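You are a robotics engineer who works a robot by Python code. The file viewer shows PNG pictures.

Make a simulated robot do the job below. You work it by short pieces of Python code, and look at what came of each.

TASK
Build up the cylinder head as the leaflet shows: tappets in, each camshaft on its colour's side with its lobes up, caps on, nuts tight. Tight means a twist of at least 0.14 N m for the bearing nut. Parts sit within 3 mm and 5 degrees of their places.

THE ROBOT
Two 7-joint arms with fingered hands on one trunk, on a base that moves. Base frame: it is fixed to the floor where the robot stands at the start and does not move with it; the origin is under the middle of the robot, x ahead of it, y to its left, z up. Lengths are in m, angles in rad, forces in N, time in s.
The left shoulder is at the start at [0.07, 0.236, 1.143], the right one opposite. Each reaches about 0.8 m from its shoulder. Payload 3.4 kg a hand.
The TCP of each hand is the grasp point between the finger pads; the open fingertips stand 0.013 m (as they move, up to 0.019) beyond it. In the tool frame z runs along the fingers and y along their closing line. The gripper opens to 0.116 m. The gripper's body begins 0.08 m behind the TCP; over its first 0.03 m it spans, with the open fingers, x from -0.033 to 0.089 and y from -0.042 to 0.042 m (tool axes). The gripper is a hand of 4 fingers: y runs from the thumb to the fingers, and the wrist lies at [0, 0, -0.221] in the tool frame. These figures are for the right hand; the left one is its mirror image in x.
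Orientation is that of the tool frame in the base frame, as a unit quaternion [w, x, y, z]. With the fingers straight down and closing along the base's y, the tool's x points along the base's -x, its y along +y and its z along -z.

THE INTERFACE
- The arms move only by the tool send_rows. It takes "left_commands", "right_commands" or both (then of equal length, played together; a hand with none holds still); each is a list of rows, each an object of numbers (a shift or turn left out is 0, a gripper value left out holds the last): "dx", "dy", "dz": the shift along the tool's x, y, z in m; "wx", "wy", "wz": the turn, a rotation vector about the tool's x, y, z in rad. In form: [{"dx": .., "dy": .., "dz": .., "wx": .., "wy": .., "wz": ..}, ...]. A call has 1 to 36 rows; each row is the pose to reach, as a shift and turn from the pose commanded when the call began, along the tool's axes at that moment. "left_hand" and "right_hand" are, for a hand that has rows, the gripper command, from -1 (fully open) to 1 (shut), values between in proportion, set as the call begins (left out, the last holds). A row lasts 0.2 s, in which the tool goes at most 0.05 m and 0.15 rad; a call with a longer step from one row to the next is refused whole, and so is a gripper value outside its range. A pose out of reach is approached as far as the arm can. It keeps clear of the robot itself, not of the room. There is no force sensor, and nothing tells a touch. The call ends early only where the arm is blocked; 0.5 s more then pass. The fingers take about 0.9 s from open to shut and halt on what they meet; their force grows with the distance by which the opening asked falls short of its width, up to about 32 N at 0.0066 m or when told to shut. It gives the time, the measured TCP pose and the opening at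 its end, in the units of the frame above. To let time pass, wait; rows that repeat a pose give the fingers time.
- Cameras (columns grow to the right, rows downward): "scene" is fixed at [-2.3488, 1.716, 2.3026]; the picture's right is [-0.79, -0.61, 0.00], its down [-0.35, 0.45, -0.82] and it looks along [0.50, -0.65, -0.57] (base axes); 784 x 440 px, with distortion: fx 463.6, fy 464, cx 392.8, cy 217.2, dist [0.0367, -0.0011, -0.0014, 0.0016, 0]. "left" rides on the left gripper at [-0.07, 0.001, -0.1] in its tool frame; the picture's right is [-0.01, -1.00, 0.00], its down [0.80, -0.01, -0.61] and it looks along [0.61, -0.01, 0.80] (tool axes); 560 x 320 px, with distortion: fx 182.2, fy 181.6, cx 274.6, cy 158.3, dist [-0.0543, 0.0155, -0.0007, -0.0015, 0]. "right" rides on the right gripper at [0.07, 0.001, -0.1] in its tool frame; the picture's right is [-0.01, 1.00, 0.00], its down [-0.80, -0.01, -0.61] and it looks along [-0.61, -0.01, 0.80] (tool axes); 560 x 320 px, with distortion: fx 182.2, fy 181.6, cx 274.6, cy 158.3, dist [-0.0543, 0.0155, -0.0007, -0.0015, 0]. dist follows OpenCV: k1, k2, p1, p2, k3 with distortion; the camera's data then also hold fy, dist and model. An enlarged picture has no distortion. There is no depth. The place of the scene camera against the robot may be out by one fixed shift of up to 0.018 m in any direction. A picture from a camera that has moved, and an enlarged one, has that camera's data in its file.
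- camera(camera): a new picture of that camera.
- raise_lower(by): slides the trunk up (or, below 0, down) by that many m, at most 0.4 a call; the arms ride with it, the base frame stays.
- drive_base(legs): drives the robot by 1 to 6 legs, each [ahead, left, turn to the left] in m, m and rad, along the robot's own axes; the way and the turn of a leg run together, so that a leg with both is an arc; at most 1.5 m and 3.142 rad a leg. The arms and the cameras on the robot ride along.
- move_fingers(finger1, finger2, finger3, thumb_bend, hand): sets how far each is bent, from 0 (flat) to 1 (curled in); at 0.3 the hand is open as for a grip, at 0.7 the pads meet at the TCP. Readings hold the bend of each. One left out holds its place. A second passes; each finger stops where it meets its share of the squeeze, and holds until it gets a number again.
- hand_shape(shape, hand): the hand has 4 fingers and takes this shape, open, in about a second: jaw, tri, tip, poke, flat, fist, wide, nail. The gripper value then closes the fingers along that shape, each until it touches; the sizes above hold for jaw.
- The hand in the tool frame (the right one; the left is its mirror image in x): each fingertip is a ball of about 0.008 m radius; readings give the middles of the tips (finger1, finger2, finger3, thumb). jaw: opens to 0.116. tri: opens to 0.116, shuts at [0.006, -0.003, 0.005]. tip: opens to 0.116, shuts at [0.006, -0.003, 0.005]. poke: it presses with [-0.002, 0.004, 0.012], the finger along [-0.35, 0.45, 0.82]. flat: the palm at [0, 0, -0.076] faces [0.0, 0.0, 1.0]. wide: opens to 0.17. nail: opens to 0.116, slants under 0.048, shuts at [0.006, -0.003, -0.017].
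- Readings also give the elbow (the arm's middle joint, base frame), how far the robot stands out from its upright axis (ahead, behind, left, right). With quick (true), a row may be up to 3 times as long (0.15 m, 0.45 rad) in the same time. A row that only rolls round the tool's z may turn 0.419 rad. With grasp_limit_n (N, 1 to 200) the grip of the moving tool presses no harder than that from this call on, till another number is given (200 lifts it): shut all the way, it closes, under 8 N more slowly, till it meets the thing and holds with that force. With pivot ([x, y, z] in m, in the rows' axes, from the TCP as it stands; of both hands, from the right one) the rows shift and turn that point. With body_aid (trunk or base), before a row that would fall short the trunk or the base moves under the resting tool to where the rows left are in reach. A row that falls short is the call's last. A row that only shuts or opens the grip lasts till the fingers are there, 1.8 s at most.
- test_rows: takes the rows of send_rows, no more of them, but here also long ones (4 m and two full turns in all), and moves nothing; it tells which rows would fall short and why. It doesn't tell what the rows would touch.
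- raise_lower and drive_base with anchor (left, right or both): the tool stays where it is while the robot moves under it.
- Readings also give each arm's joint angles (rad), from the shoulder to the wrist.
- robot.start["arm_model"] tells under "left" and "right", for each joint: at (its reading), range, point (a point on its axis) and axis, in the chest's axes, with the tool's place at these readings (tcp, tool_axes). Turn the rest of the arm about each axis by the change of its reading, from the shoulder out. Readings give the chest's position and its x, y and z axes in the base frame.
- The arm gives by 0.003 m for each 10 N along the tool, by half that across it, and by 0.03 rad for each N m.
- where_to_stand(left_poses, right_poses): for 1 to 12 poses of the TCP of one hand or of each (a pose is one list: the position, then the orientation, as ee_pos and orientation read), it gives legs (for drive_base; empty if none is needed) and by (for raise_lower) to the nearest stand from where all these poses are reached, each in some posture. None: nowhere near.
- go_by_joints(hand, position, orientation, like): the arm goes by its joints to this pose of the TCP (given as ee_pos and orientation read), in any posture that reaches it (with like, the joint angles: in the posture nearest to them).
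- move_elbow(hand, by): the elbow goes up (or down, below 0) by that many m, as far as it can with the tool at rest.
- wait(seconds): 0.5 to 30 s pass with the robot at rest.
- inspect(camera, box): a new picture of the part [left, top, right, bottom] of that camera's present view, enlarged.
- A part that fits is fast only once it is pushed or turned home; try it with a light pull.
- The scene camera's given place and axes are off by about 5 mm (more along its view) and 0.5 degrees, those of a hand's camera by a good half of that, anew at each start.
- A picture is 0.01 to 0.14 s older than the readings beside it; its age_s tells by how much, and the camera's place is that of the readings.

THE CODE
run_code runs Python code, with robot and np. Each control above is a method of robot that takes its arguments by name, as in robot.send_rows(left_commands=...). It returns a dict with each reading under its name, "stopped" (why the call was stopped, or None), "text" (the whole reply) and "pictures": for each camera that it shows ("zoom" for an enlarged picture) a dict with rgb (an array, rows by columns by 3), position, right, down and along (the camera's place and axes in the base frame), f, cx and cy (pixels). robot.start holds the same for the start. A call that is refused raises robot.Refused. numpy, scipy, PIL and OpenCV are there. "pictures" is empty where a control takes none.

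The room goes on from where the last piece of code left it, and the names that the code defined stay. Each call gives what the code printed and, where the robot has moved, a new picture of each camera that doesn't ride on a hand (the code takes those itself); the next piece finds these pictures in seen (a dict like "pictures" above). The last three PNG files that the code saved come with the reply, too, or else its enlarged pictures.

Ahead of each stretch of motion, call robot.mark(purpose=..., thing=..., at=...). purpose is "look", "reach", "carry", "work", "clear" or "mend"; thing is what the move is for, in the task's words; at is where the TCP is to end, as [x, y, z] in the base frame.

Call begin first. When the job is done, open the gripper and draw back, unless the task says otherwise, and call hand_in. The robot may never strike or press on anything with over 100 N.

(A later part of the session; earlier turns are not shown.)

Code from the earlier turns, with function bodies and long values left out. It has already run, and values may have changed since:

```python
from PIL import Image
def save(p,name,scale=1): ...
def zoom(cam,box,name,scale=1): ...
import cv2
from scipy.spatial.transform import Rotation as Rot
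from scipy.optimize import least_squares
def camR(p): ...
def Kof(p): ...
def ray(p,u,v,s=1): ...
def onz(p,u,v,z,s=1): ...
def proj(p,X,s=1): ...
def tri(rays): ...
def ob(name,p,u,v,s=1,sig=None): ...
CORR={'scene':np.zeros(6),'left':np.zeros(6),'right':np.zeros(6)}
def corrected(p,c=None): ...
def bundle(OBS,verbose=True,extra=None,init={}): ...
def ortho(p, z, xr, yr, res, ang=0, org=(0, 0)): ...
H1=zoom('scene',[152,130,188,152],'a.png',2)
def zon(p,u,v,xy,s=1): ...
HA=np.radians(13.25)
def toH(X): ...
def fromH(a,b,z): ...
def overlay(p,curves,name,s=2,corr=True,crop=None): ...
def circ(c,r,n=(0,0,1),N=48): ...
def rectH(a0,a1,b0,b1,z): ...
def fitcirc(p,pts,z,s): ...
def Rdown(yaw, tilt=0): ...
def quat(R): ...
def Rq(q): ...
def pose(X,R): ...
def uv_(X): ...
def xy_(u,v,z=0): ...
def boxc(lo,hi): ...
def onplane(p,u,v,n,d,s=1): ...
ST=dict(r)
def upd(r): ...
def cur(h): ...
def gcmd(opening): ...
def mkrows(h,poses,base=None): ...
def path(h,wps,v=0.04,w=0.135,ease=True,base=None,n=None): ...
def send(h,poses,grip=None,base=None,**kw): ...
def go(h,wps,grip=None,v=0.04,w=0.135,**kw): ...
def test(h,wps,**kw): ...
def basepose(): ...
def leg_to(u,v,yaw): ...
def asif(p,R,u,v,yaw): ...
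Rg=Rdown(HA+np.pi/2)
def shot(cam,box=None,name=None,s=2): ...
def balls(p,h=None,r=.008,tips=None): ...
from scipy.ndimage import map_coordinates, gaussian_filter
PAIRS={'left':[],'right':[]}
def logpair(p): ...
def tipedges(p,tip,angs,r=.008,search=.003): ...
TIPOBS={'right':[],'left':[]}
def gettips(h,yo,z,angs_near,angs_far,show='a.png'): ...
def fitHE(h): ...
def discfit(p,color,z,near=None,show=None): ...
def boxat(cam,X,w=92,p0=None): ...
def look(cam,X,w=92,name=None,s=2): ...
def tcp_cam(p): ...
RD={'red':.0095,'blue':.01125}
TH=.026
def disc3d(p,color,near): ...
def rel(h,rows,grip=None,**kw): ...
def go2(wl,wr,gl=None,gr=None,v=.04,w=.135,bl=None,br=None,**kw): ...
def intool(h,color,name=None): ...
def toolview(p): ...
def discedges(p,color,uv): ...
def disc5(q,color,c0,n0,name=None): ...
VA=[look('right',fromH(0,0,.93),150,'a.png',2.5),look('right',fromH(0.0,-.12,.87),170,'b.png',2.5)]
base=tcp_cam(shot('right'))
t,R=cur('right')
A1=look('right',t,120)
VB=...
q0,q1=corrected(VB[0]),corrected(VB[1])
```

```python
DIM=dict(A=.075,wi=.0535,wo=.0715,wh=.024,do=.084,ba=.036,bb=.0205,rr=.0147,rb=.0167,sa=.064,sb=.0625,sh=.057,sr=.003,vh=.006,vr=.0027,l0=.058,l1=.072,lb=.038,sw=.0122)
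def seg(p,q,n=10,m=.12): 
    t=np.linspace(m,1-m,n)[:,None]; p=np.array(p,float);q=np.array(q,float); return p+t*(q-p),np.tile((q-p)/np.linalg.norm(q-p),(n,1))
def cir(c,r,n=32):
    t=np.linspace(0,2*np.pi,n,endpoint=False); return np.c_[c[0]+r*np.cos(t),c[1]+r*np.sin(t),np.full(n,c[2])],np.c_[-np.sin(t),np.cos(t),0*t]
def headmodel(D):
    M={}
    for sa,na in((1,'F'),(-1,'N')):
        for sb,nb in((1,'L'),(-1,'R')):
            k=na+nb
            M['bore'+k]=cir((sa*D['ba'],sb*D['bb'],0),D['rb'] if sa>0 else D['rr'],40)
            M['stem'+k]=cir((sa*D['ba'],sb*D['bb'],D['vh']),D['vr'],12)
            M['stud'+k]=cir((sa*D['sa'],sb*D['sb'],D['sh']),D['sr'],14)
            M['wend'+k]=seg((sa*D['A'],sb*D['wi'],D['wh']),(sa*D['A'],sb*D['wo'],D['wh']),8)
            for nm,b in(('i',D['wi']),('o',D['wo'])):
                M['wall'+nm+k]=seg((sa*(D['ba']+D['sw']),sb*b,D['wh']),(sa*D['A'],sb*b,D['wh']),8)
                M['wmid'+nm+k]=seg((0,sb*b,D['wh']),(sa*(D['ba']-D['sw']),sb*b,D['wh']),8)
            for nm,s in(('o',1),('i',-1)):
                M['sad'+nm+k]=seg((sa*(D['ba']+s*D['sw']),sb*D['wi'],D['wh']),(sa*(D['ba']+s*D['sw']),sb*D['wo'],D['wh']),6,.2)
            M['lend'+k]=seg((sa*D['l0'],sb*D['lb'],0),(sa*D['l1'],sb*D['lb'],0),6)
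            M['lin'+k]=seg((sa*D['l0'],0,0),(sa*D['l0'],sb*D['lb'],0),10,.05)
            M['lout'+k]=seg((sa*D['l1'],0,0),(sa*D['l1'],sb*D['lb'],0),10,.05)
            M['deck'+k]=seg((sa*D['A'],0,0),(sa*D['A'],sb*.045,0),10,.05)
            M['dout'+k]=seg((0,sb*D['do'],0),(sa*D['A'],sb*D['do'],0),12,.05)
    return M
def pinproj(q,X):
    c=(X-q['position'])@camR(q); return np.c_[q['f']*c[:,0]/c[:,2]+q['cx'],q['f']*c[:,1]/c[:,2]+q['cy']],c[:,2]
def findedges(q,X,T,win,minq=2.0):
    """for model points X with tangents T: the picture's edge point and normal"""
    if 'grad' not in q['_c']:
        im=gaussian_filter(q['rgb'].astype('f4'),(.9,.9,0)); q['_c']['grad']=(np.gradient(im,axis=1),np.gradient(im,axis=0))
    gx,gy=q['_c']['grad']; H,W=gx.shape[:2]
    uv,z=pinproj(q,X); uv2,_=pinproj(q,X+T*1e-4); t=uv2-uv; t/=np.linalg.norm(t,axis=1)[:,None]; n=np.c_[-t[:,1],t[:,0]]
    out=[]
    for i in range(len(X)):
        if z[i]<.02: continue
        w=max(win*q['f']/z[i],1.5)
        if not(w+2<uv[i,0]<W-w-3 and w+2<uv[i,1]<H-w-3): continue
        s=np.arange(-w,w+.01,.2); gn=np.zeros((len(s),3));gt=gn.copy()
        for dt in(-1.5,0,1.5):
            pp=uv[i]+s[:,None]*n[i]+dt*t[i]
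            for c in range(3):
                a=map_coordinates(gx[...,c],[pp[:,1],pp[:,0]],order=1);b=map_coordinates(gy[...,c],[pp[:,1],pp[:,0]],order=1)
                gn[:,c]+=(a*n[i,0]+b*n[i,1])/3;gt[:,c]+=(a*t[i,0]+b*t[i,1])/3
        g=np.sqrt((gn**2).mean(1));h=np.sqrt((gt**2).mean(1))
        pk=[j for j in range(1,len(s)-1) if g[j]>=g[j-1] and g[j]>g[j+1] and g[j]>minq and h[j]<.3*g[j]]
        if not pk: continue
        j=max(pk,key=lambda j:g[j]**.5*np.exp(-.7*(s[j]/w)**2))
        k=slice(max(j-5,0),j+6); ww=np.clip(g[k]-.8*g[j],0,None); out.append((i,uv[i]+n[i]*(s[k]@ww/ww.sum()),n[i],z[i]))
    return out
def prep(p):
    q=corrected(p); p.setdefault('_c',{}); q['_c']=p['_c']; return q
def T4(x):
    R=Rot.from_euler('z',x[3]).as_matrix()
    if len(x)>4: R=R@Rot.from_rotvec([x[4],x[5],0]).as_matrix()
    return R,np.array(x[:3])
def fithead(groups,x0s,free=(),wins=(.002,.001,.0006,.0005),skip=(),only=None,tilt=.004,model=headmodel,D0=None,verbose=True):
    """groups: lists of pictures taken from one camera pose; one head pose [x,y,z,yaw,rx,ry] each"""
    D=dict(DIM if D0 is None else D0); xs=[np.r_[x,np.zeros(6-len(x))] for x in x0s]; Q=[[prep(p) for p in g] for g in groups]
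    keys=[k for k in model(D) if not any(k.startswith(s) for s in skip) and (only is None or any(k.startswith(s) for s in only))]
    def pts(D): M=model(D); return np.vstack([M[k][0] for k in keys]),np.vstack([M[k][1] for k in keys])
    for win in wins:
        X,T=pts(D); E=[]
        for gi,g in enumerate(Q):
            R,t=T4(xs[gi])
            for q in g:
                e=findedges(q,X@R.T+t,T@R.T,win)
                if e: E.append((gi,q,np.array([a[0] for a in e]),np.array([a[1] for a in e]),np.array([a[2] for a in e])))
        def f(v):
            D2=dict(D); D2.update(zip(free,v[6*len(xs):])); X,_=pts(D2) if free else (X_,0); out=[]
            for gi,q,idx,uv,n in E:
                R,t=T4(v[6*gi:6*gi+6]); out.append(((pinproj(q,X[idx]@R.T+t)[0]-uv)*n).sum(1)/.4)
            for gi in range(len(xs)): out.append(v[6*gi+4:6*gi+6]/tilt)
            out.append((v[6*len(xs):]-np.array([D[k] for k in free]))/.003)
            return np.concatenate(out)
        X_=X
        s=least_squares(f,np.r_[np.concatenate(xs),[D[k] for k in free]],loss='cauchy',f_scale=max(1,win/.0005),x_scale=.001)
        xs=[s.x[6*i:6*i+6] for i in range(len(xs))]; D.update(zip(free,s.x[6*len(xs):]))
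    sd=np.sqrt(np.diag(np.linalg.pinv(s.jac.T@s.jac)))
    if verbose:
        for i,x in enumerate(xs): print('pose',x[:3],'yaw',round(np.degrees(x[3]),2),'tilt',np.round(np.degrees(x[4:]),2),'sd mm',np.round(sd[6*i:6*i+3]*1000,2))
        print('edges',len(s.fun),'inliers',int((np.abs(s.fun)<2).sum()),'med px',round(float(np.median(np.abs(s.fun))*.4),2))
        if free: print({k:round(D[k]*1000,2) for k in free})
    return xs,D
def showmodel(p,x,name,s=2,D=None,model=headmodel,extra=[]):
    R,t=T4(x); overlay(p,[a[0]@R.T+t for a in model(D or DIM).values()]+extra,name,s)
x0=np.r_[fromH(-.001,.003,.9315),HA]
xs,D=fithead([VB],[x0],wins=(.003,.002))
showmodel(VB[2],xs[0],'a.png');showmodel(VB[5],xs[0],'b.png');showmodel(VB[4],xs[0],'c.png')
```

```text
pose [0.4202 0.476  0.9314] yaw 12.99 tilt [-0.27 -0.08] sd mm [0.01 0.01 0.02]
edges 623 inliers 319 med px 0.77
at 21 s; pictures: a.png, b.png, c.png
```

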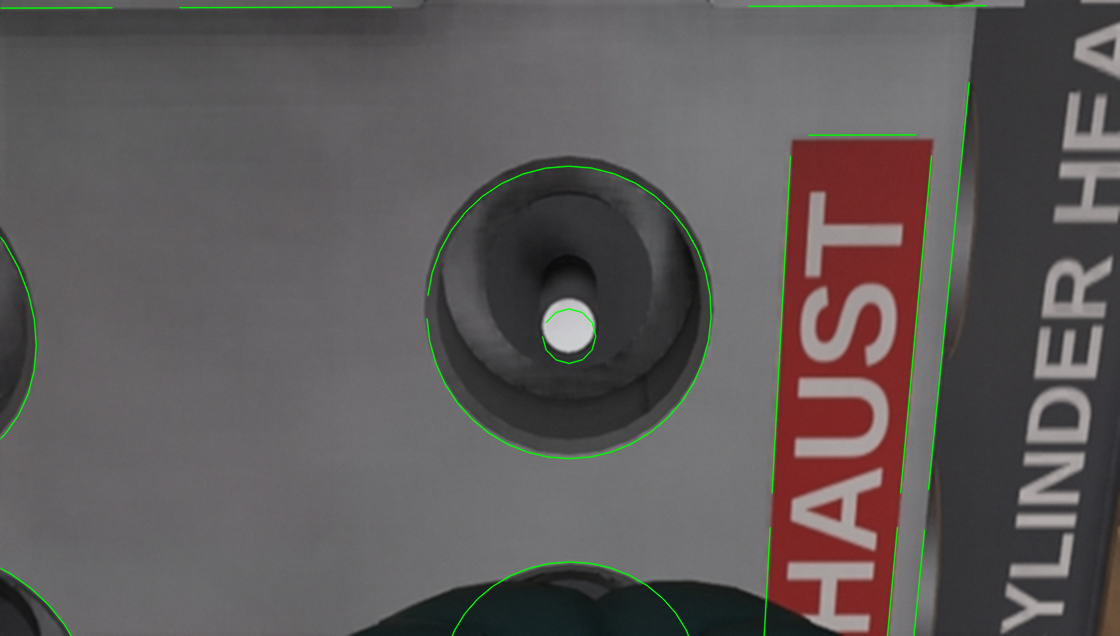

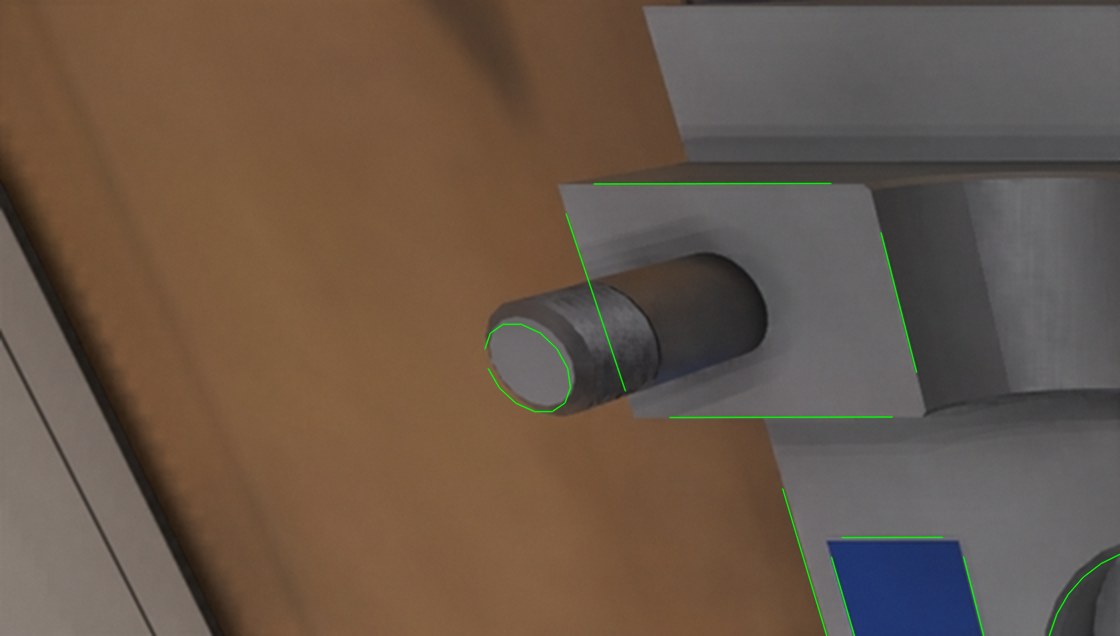

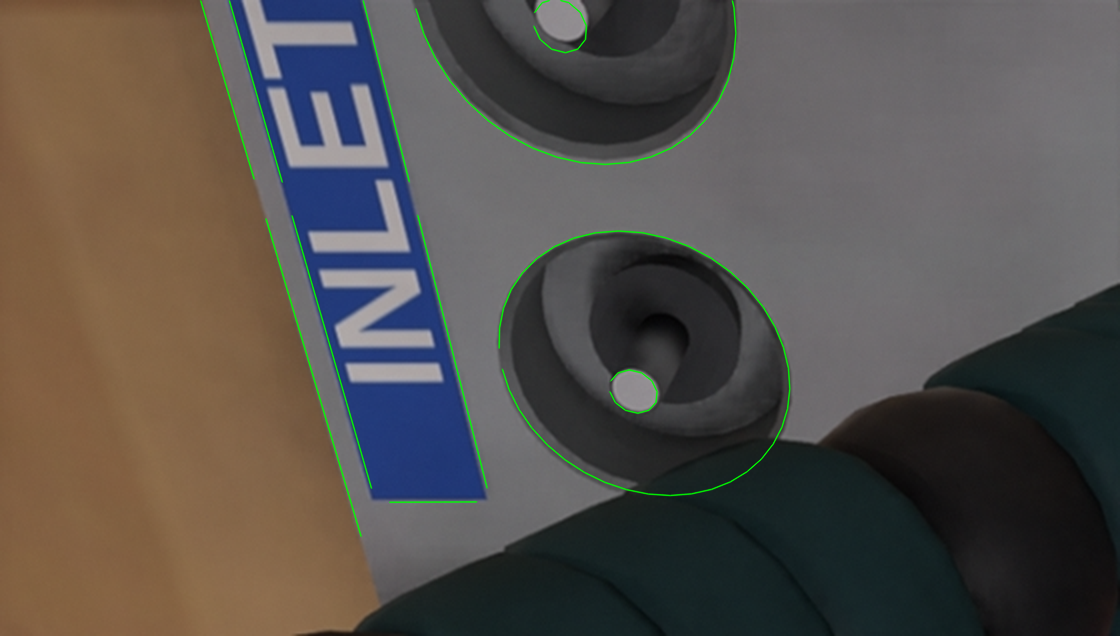

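```python
DIM.update(bb=.021,lb=.0375,rr=.015,rb=.0168,do=.085)
VB.append(look('right',fromH(0,-.08,.93),150))
xa,_=fithead([VA],[xs[0]],wins=(.003,.002,.001))
xh,_=fithead([[H1]],[np.r_[fromH(0,0,.926),HA]],wins=(.0015,.001),skip=('stem','stud','dout'))
free=[k for k in DIM if k!='A']
xs2,D=fithead([VB,VA],[xs[0],xa[0]],free=free,wins=(.0015,.001,.0006,.0004,.0004))
showmodel(VB[-1],xs2[0],'a.png',2.5,D);showmodel(VA[0],xs2[1],'b.png',2.5,D);showmodel(H1,xh[0],'c.png',2,D)
```

```text
pose [0.4205 0.4771 0.9304] yaw 12.85 tilt [-0.97 -0.3 ] sd mm [0.11 0.08 0.17]
edges 141 inliers 89 med px 0.62
pose [0.4241 0.4723 0.9253] yaw 13.25 tilt [0.05 0.03] sd mm [1.4  0.64 0.68]
edges 391 inliers 314 med px 0.45
pose [0.4203 0.4758 0.9316] yaw 13.0 tilt [0.27 0.03] sd mm [0.01 0.02 0.05]
pose [0.4215 0.4758 0.9311] yaw 12.89 tilt [0.18 0.12] sd mm [0.1  0.08 0.17]
edges 1026 inliers 1012 med px 0.14
{'wi': np.float64(53.03), 'wo': np.float64(71.04), 'wh': np.float64(24.49), 'do': np.float64(83.13), 'ba': np.float64(35.98), 'bb': np.float64(21.01), 'rr': np.float64(14.86), 'rb': np.float64(16.86), 'sa': np.float64(63.98), 'sb': np.float64(62.06), 'sh': np.float64(56.44), 'sr': np.float64(2.97), 'vh': np.float64(4.9), 'vr': np.float64(2.6), 'l0': np.float64(58.17), 'l1': np.float64(72.12), 'lb': np.float64(37.39), 'sw': np.float64(12.16)}
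at 21 s; pictures: a.png, b.png, c.png
```

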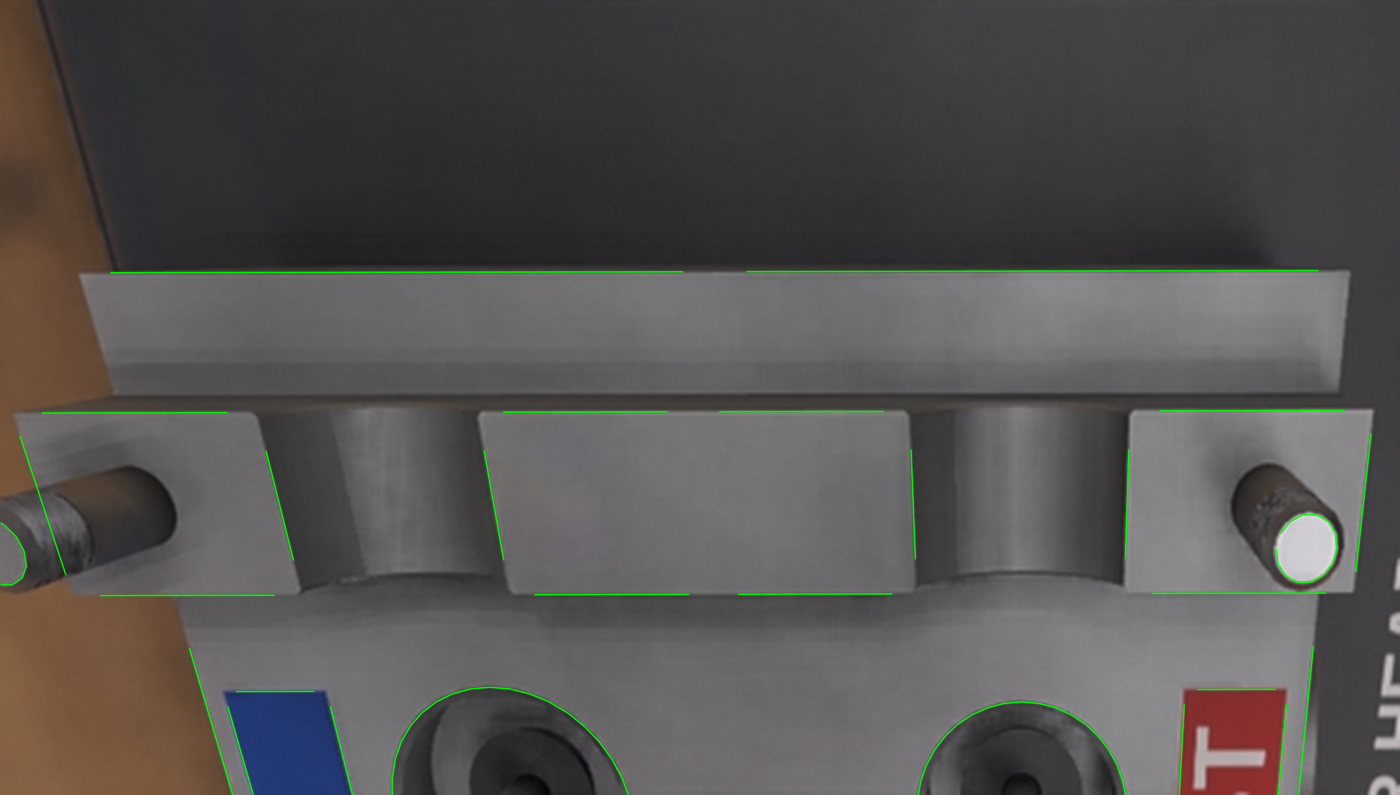

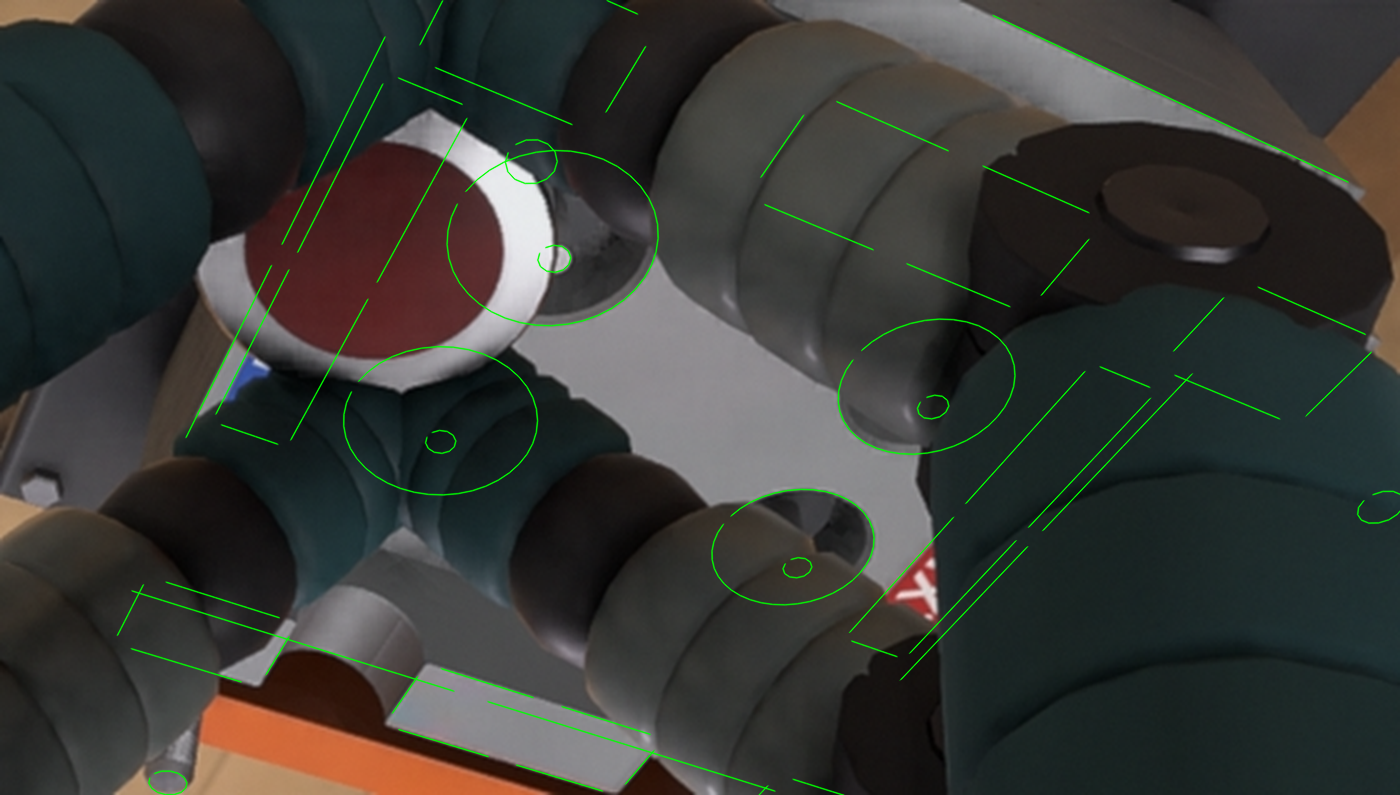

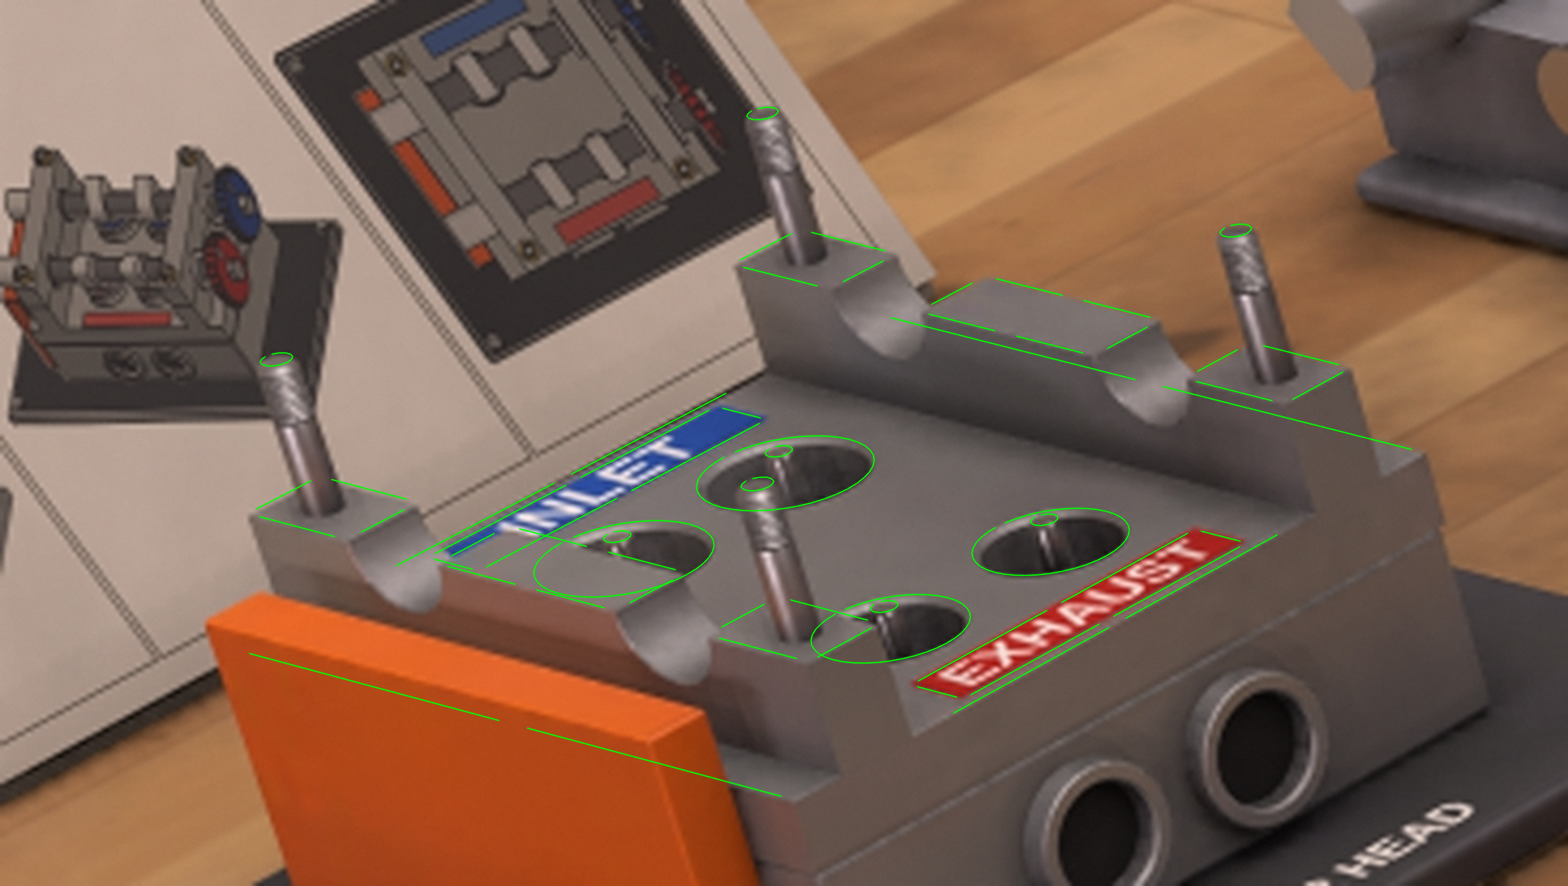

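```python
DIM.update(wi=.053,wo=.071,wh=.0245,do=.083,ba=.036,bb=.021,rr=.01486,rb=.01686,sa=.064,sb=.062,sh=.0565,sr=.003,vh=.005,vr=.0026,l0=.05815,l1=.0721,lb=.0374,sw=.01216)
HX=np.r_[.4207,.4758,.9314,np.radians(12.97),0,0]
def Hw(a,b,z=0,x=None): R,t=T4(HX if x is None else x); return R@np.array([a,b,z])+t
def align(u,v):
    u=u/np.linalg.norm(u);v=v/np.linalg.norm(v);w=np.cross(u,v);s=np.linalg.norm(w)
    return np.eye(3) if s<1e-9 else Rot.from_rotvec(w/s*np.arctan2(s,u@v)).as_matrix()
def tappet_target(base,c,n,top,up=(0,0,1)):
    R=align(base[1]@n,np.array(up,float))@base[1]; return top-R@c,R
def headviews(h,w=150,pts=((0,0),)):
    p0=shot(h); return [shot(h,boxat(h,Hw(a,b,.01),w,p0)) for a,b in pts]
def tiles(h,boxes=((120,0,280,91),(270,0,430,91),(120,85,280,176),(270,85,430,176),(195,150,355,241))): return [shot(h,b) for b in boxes]
def montage(ps,x,name,D=None,model=headmodel,extra=[],s=1.3,cols=2):
    ims=[]
    for p in ps:
        showmodel(p,x,'/tmp/_t.png',s,D,model,extra); ims.append(np.array(Image.open('/tmp/_t.png'))[:int(312*s),:int(556*s)])
    while len(ims)%cols: ims.append(ims[0]*0)
    Image.fromarray(np.vstack([np.hstack(ims[i:i+cols]) for i in range(0,len(ims),cols)])).save(name)
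c,n,_,_=disc5(toolview(A1),'red',[0,0,0],[0,0,-1])
base=tcp_cam(A1)
tg=tappet_target(base,c,n,Hw(-.036,-.021,.031,xs2[0]))
ps=path('right',[(tg[0]+[0,0,.04],tg[1]),tg],base=base,v=.04);print(len(ps)); send('right',ps,base=base)
t,R=cur('right');A1=look('right',t,120); c,n,e,k=disc5(toolview(A1),'red',c,[0,0,-1]);print(c,n,e,k,ST['right_fingertips'],tcp_cam(A1)[0],t,tg[0])
VC=tiles('right'); xs,_=fithead([VC],[HX],wins=(.003,.0015,.0008,.0005))
montage(VC,xs[0],'a.png')
t,R=tcp_cam(A1);Rh,th=T4(xs[0]);print('top in head',Rh.T@(t+R@c-th),'bottom',Rh.T@(t+R@(c-n*TH)-th))
```

```text
4
[ 0.0016 -0.0031 -0.0001] [ 0.0548 -0.052  -0.9971] 0.014842187791726769 68 [[0.0188, 0.0057, 0.0041], [-0.0191, 0.0038, 0.0025], [-0.0186, -0.0037, 0.0025], [0.0189, -0.0014, 0.003]] [0.3871 0.4497 0.9601] [0.3865 0.4464 0.9593] [0.3869 0.4479 0.962 ]
pose [0.4212 0.4766 0.9323] yaw 12.97 tilt [0.24 0.01] sd mm [0.01 0.01 0.02]
edges 315 inliers 287 med px 0.17
top in head [-0.0361 -0.02    0.0283] bottom [-0.0364 -0.0207  0.0023]
at 22 s; pictures: scene, _t.png, a.png
```

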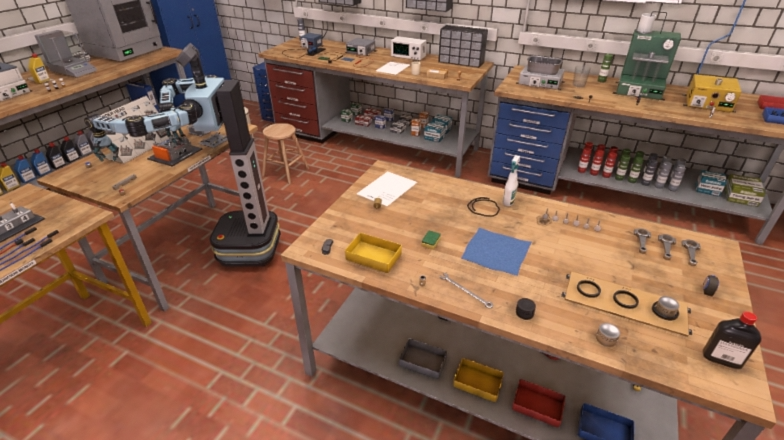

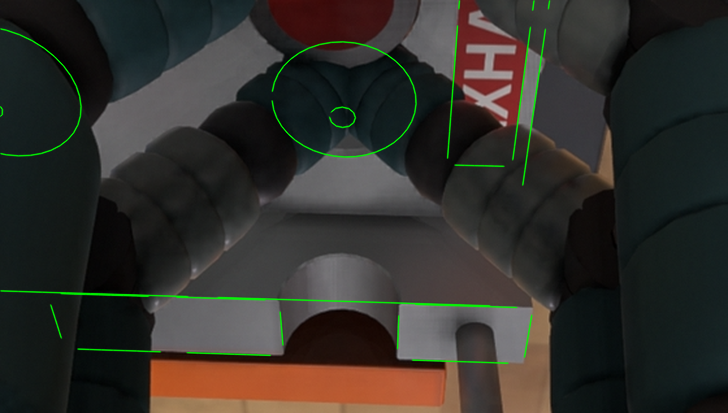

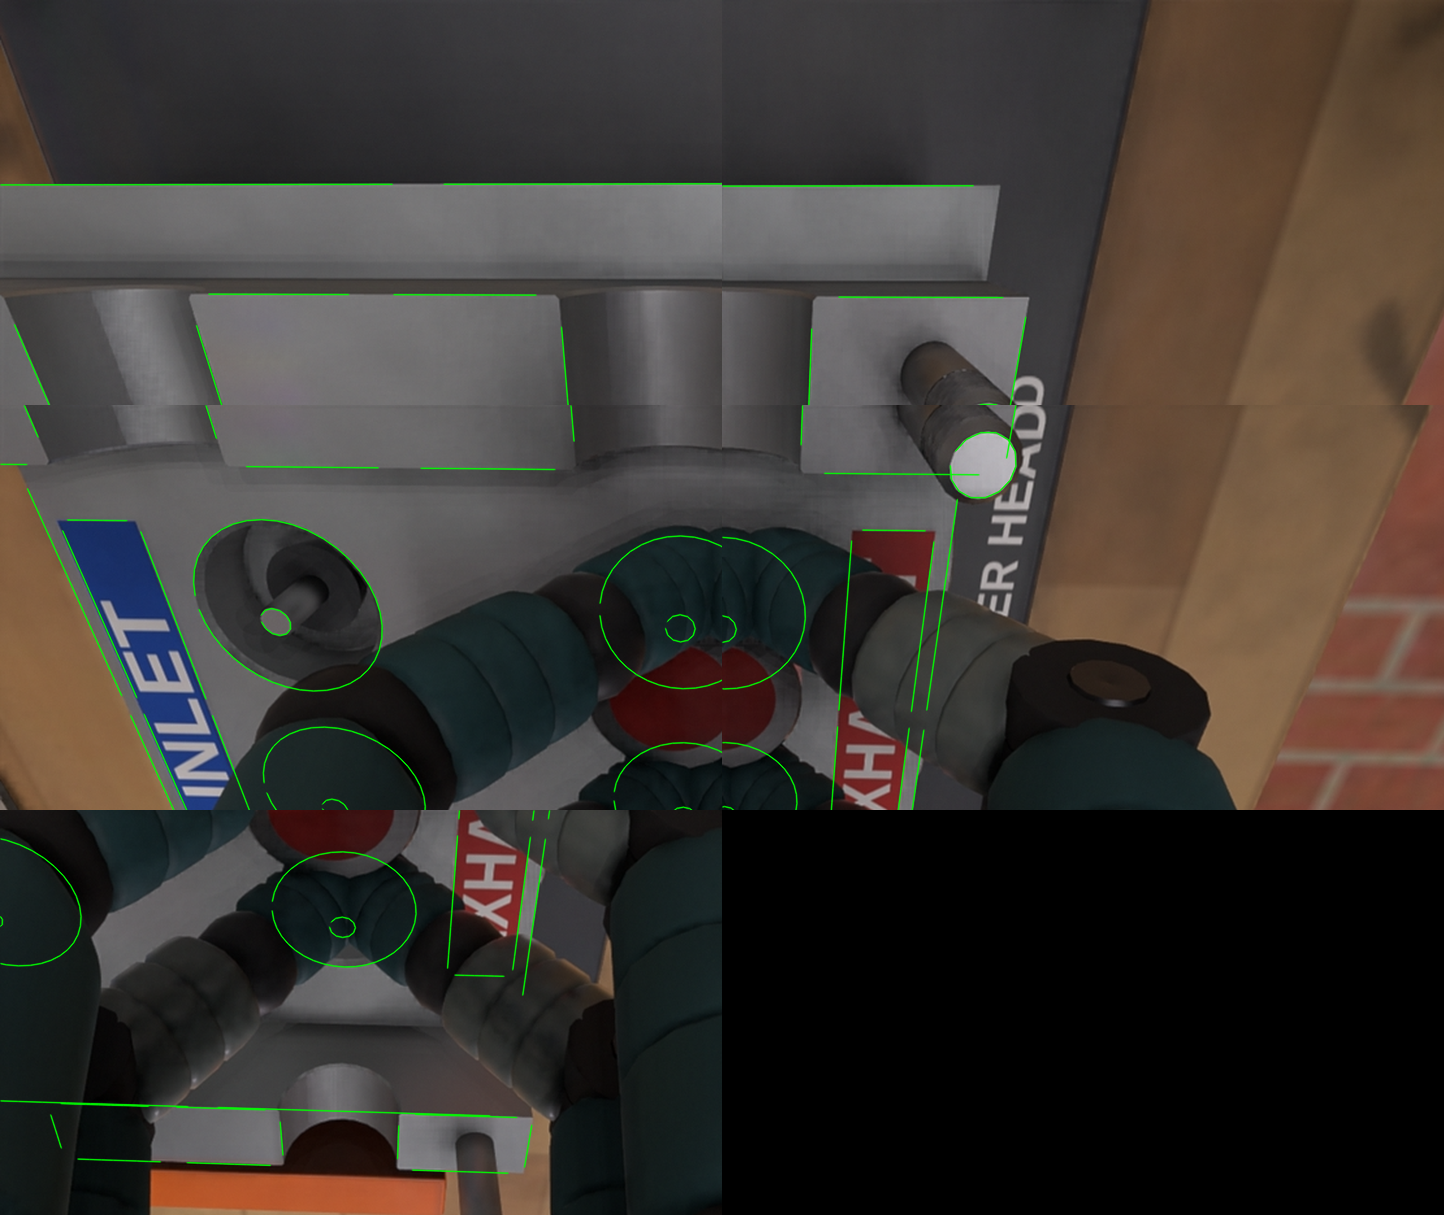

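```python
def overlay_im(p,curves,s=2):
    q=corrected(p)
    im=np.array(Image.fromarray(p['rgb']).resize((int(p['rgb'].shape[1]*s),int(p['rgb'].shape[0]*s)),Image.LANCZOS))
    for c in curves:
        col=(0,255,0)
        if isinstance(c,tuple): c,col=c
        c=np.atleast_2d(c)
        if ((c-q['position'])@np.array(q['along'])).min()<0.01: continue
        uv=proj(q,c,s)
        if len(uv)==1: cv2.drawMarker(im,tuple(int(round(a)) for a in uv[0]),col,cv2.MARKER_CROSS,12,1)
        else: cv2.polylines(im,[np.round(uv*16).astype(np.int32)],False,col,1,cv2.LINE_AA,4)
    return im
def grid(ims,name,cols=2):
    h=min(i.shape[0] for i in ims);w=min(i.shape[1] for i in ims); ims=[i[:h,:w] for i in ims]
    while len(ims)%cols: ims.append(ims[0]*0)
    Image.fromarray(np.vstack([np.hstack(ims[i:i+cols]) for i in range(0,len(ims),cols)])).save(name)
def montage(ps,x,name,D=None,model=headmodel,extra=[],s=1.3,cols=2):
    R,t=T4(x); cv=[a[0]@R.T+t for a in model(D or DIM).values()]+extra
    grid([overlay_im(p,cv,s) for p in ps],name,cols)
def tapstate(h,color,c0=(0,0,0),skip=(),name=None):
    t,R=cur(h);A=look(h,t,120); c,n,e,k=disc5(toolview(A),color,c0,[0,0,-1])
    V=tiles(h); xs,_=fithead([V],[HX],wins=(.003,.0015,.0008,.0005),skip=skip)
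    base=tcp_cam(A);t,R=base;Rh,th=T4(xs[0])
    print('in tool',c,n,round(e,3),k,'top in head',Rh.T@(t+R@c-th),'bottom',Rh.T@(t+R@(c-n*TH)-th))
    if name: montage(V[:4],xs[0],name,extra=[(circ(t+R@c,RD[color],R@n),(255,255,0))])
    return base,c,n,xs[0]
base=tcp_cam(A1); hx=xs[0]; up=T4(hx)[0][:,2]
ps=[tappet_target(base,c,n,Hw(-.036,-.021,z,hx),up) for z in (.028,.0255,.022,.018,.015)]
send('right',ps,base=base)
base,c,n,hx=tapstate('right','red',c,name='a.png');print(ST['right_fingertips'])
```

```text
pose [0.4207 0.4754 0.9314] yaw 12.92 tilt [0.23 0.11] sd mm [0.01 0.01 0.02]
edges 283 inliers 239 med px 0.19
in tool [ 0.0014 -0.0032 -0.    ] [ 0.0524 -0.0418 -0.9977] 0.017 71 top in head [-0.0362 -0.0211  0.0156] bottom [-0.036  -0.0212 -0.0104]
[[0.0188, 0.0057, 0.0041], [-0.0191, 0.0038, 0.0025], [-0.0186, -0.0037, 0.0025], [0.0189, -0.0014, 0.003]]
at 24 s; pictures: scene, a.png
```

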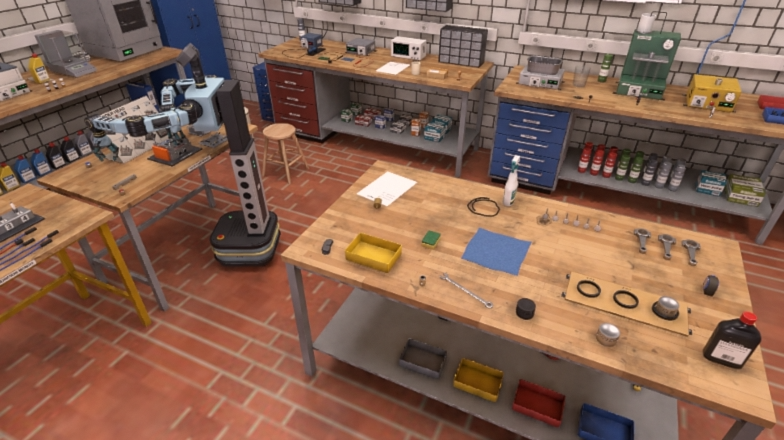

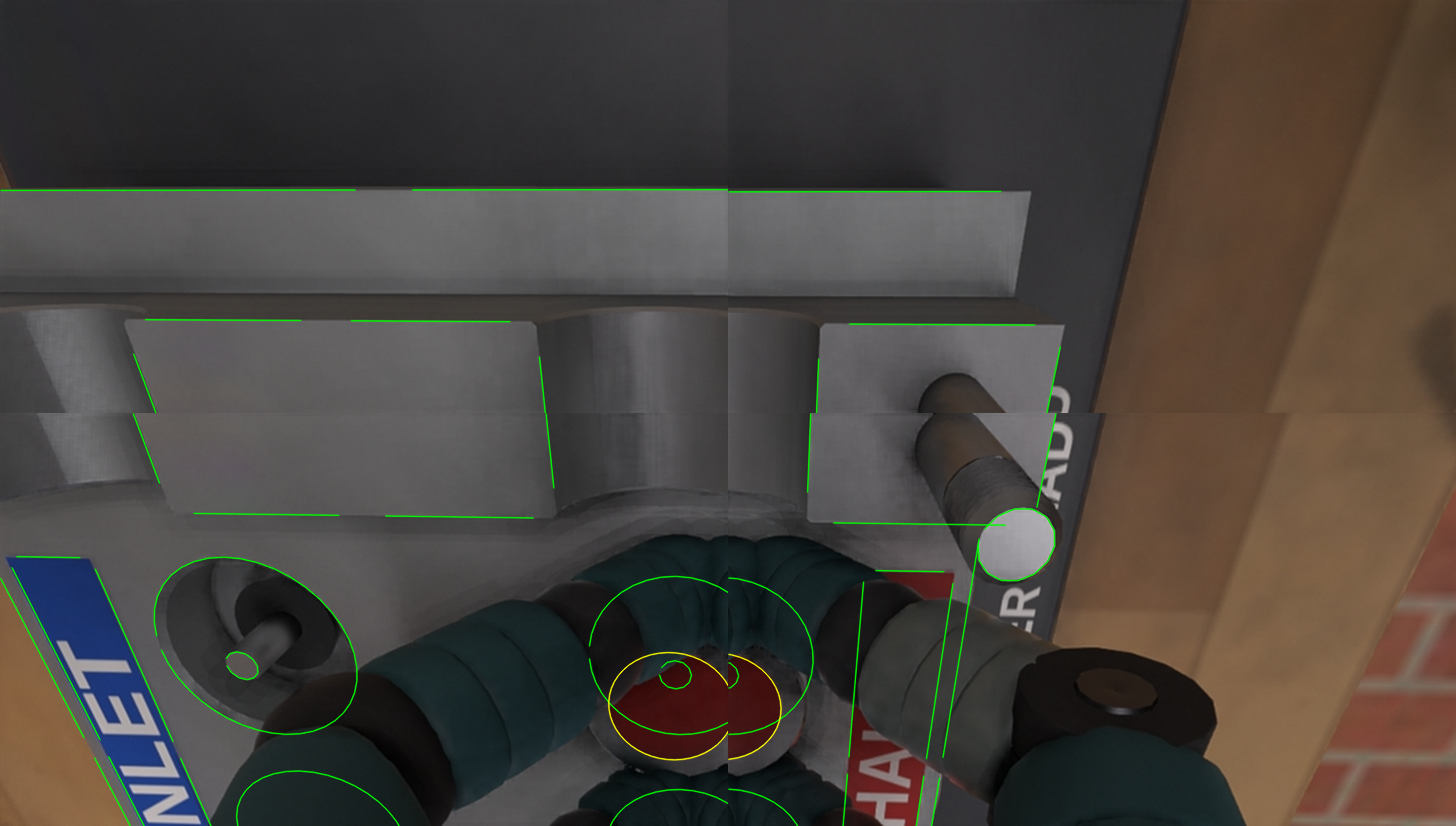

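```python
robot.mark(purpose='clear',thing='red tappet',at=list(Hw(-.036,-.021,.08)))
rel('right',[(0,0,0)],grip=gcmd(.035))
print(ST['right_fingertips'],ST['time_s'])
base,c,n,hx=tapstate('right','red',(0,0,.006),name='a.png')
```

```text
[[0.0193, 0.0253, 0.0053], [-0.0189, 0.0244, 0.0051], [-0.0192, -0.0257, 0.0047], [0.0178, -0.0267, 0.003]] 25.1
pose [0.4207 0.4753 0.9315] yaw 12.92 tilt [0.23 0.15] sd mm [0.01 0.01 0.02]
edges 354 inliers 302 med px 0.22
in tool [ 0.0009 -0.0032  0.0052] [ 0.0501 -0.048  -0.9976] 0.009 90 top in head [-0.036  -0.0208  0.0098] bottom [-0.036  -0.0209 -0.0162]
at 25 s; pictures: scene, a.png
```

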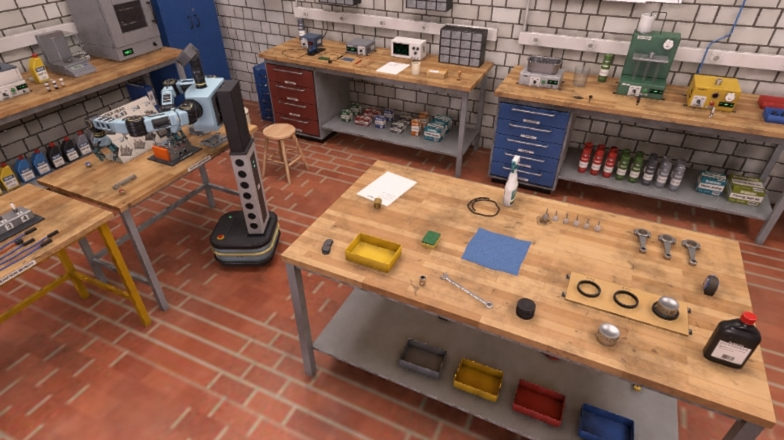

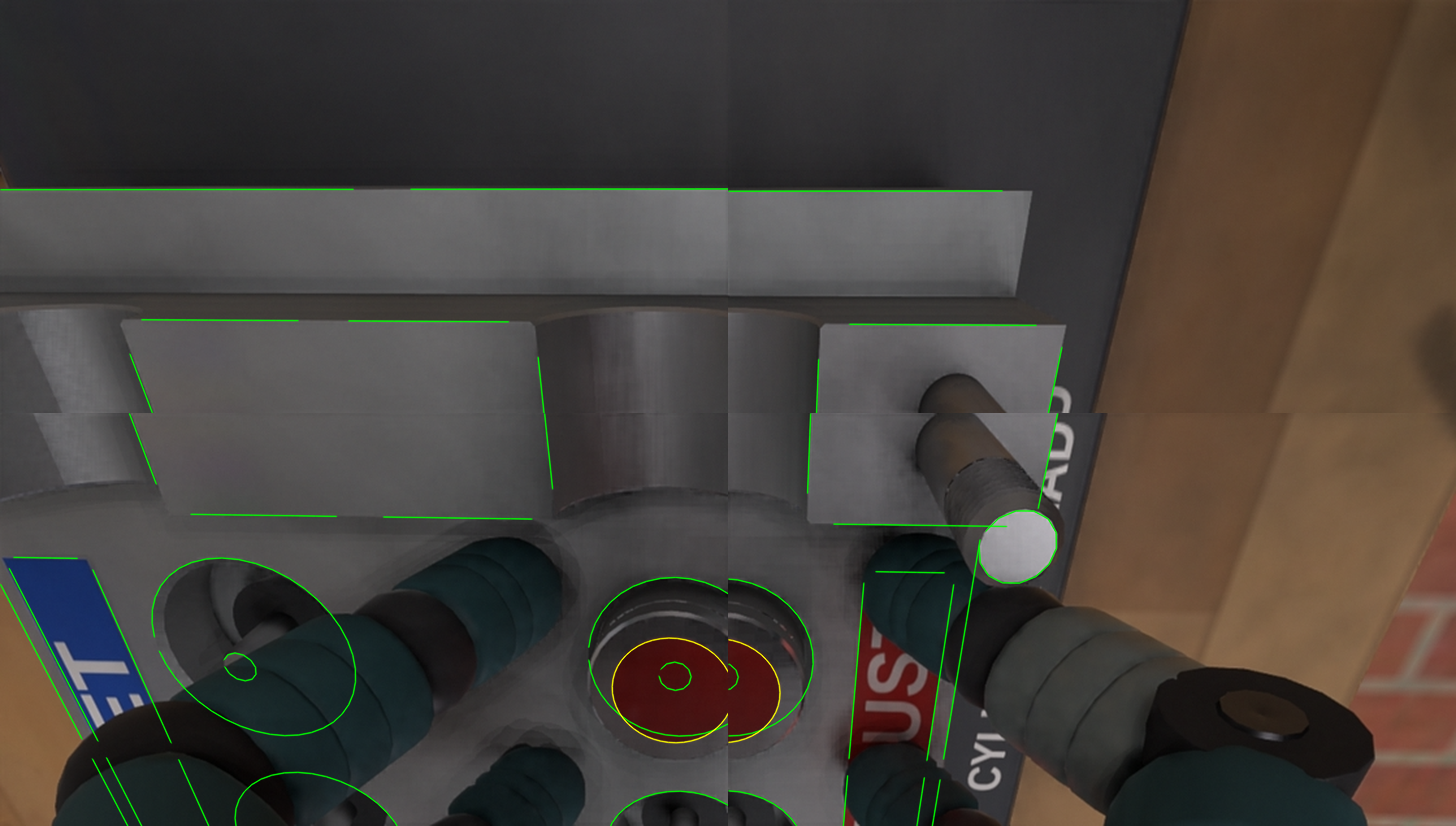

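```python
o=gettips('left',.0329,.0049,np.arange(-10,111,10),np.arange(10,111,10),'c.png'); TIPOBS['left']+=o; fitHE('left')
print(PAIRS['left'][0][0],PAIRS['left'][1][0]); print(np.mean([a[0] for a in PAIRS['right']],0))
redL=np.array([.2040,.9195,.8868]); blueR=np.array([.698,.004,.8868])
t,R=cur('right')
wr=[(t+[0,0,.075],R),(xy_(.56,.2,1.045),Rg),(xy_(.675,-.13,1.02),Rg),(blueR+[0,0,.10],Rg)]
wl=[(redL+[0,0,.09],Rg)]
test('right',wr);test('left',wl)
```

```text
left [-0.0017 -0.0003 -0.0019 -0.0088 -0.0063 -0.0004 -0.0007] [0.0006 0.0008 0.0008 0.0068 0.0055 0.0021 0.0001] [ 0.1 -0.  -0.   0.  -0.1 -0.1 -0.1 -0.   0.  -0.1  0.1  0.1  0.2  0.1  0.1  0.1  0.   0.  -0.1 -0.1 -0.1 -0.1 -0.1  0.   0.1  0.2  0.  -0.1 -0.1 -0.2 -0.2
 -0.1 -0.  -0.   0.   0.  -0.   0.  -0.  -0.1  0.  -0.  -0.   0.   0.   0.1  0.2  0.3]
as CORR [ 0.0004 -0.0002 -0.0025] [-0.0088 -0.0063 -0.0004]
[-0.069  -0.0003 -0.0982] [-0.0691  0.0009 -0.099 ]
[ 0.0694  0.0001 -0.0997]
right hand would fall short: row 8, 9, 10, 11, 12, 13, 14, 15, 16, 17, 18 (row 8: joint 4 at its end (1 is at the shoulder); short by 0.019 m and 0.0 rad; another posture of the arm reaches the last pose; with body_aid the robot looks for a place from which the rows are in reach)
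right fingertips at the last pose, as now bent (base frame): [[0.68, -0.021, 0.981], [0.671, 0.016, 0.981], [0.72, 0.027, 0.982], [0.729, -0.009, 0.982]]
every row is in reach
left fingertips at the last pose, as now bent (base frame): [[0.167, 0.931, 0.974], [0.175, 0.894, 0.974], [0.239, 0.909, 0.973], [0.231, 0.946, 0.974]]
at 25 s; pictures: scene, c.png
```

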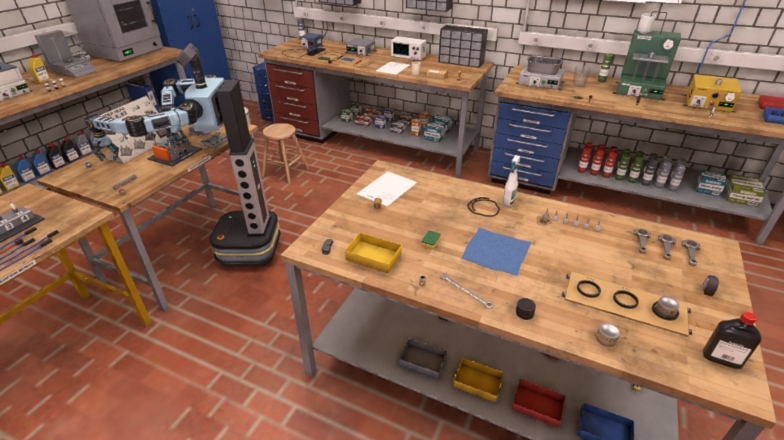

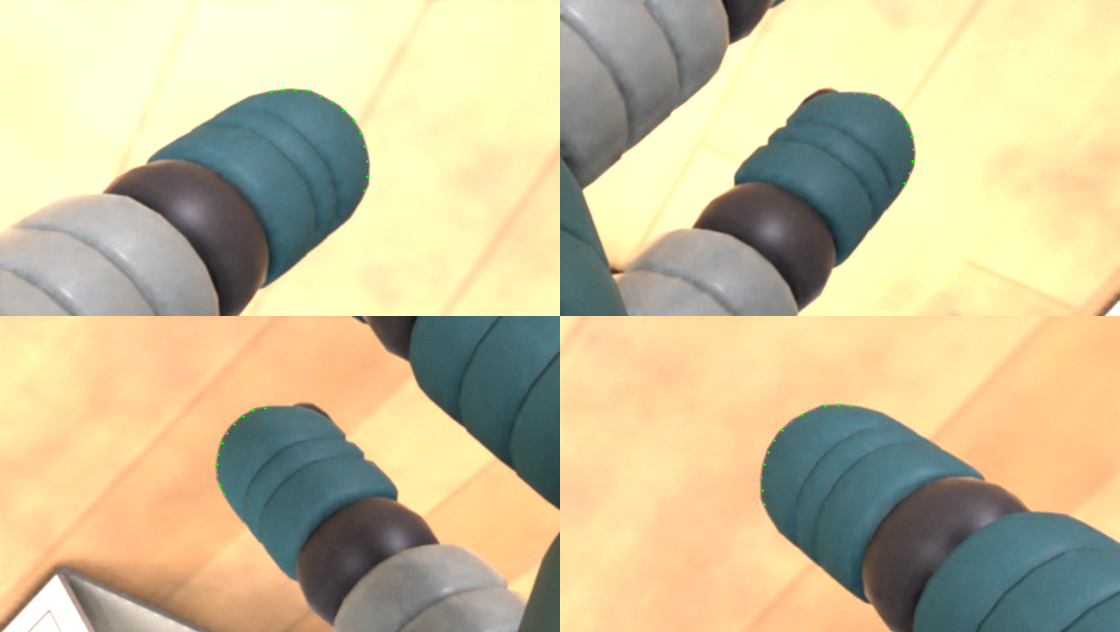

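```python
CORR['left']=np.array([.0004,-.0002,-.0025,-.0088,-.0063,-.0004])
t,R=cur('right')
wr=[(t+[0,0,.075],R),(xy_(.60,.25,1.04),Rg),(xy_(.69,.05,1.03),Rg),(xy_(.69,-.13,1.01),Rg),(blueR+[0,0,.10],Rg)]
r=test('right',wr)
if 'every row' in r['text']:
    robot.mark(purpose='reach',thing='blue tappet (right hand) and red tappet (left hand)',at=list(blueR))
    go2(wl,wr,gr=gcmd(.04))
    TB=look('right',blueR,120,'a.png'); TL=look('left',redL,120,'b.png'); RD0=shot('right',None,'c.png'); logpair(TB);logpair(TL)
    print(disc5(TB,'blue',blueR,[0,0,1]),disc5(TL,'red',redL,[0,0,1]))
```

```text
every row is in reach
right fingertips at the last pose, as now bent (base frame): [[0.68, -0.021, 0.981], [0.671, 0.016, 0.981], [0.72, 0.027, 0.982], [0.729, -0.009, 0.982]]
left at [0.2025 0.9196 0.9807] err mm [-1.5  0.1  3.9] deg [0.05 0.25 0.15] open 0.0497 q [1.637, 1.489, -1.721, 1.545, -1.566, 1.491, -0.377] t 29.9
right at [0.6994 0.0019 0.9874] err mm [ 1.4 -2.1  0.6] deg [ 0.13 -0.39 -0.01] open 0.0397 q [1.482, 2.159, -1.581, 2.157, -1.576, 1.466, 0.433] t 29.9
(array([ 0.7018, -0.0019,  0.8894]), array([-0.0011,  0.0018,  1.    ]), 0.00901820378339073, 90) (array([0.2132, 0.9157, 0.8828]), array([0.0001, 0.0039, 1.    ]), 0.01108341404597226, 90)
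at 30 s; pictures: scene, a.png, b.png, c.png
```

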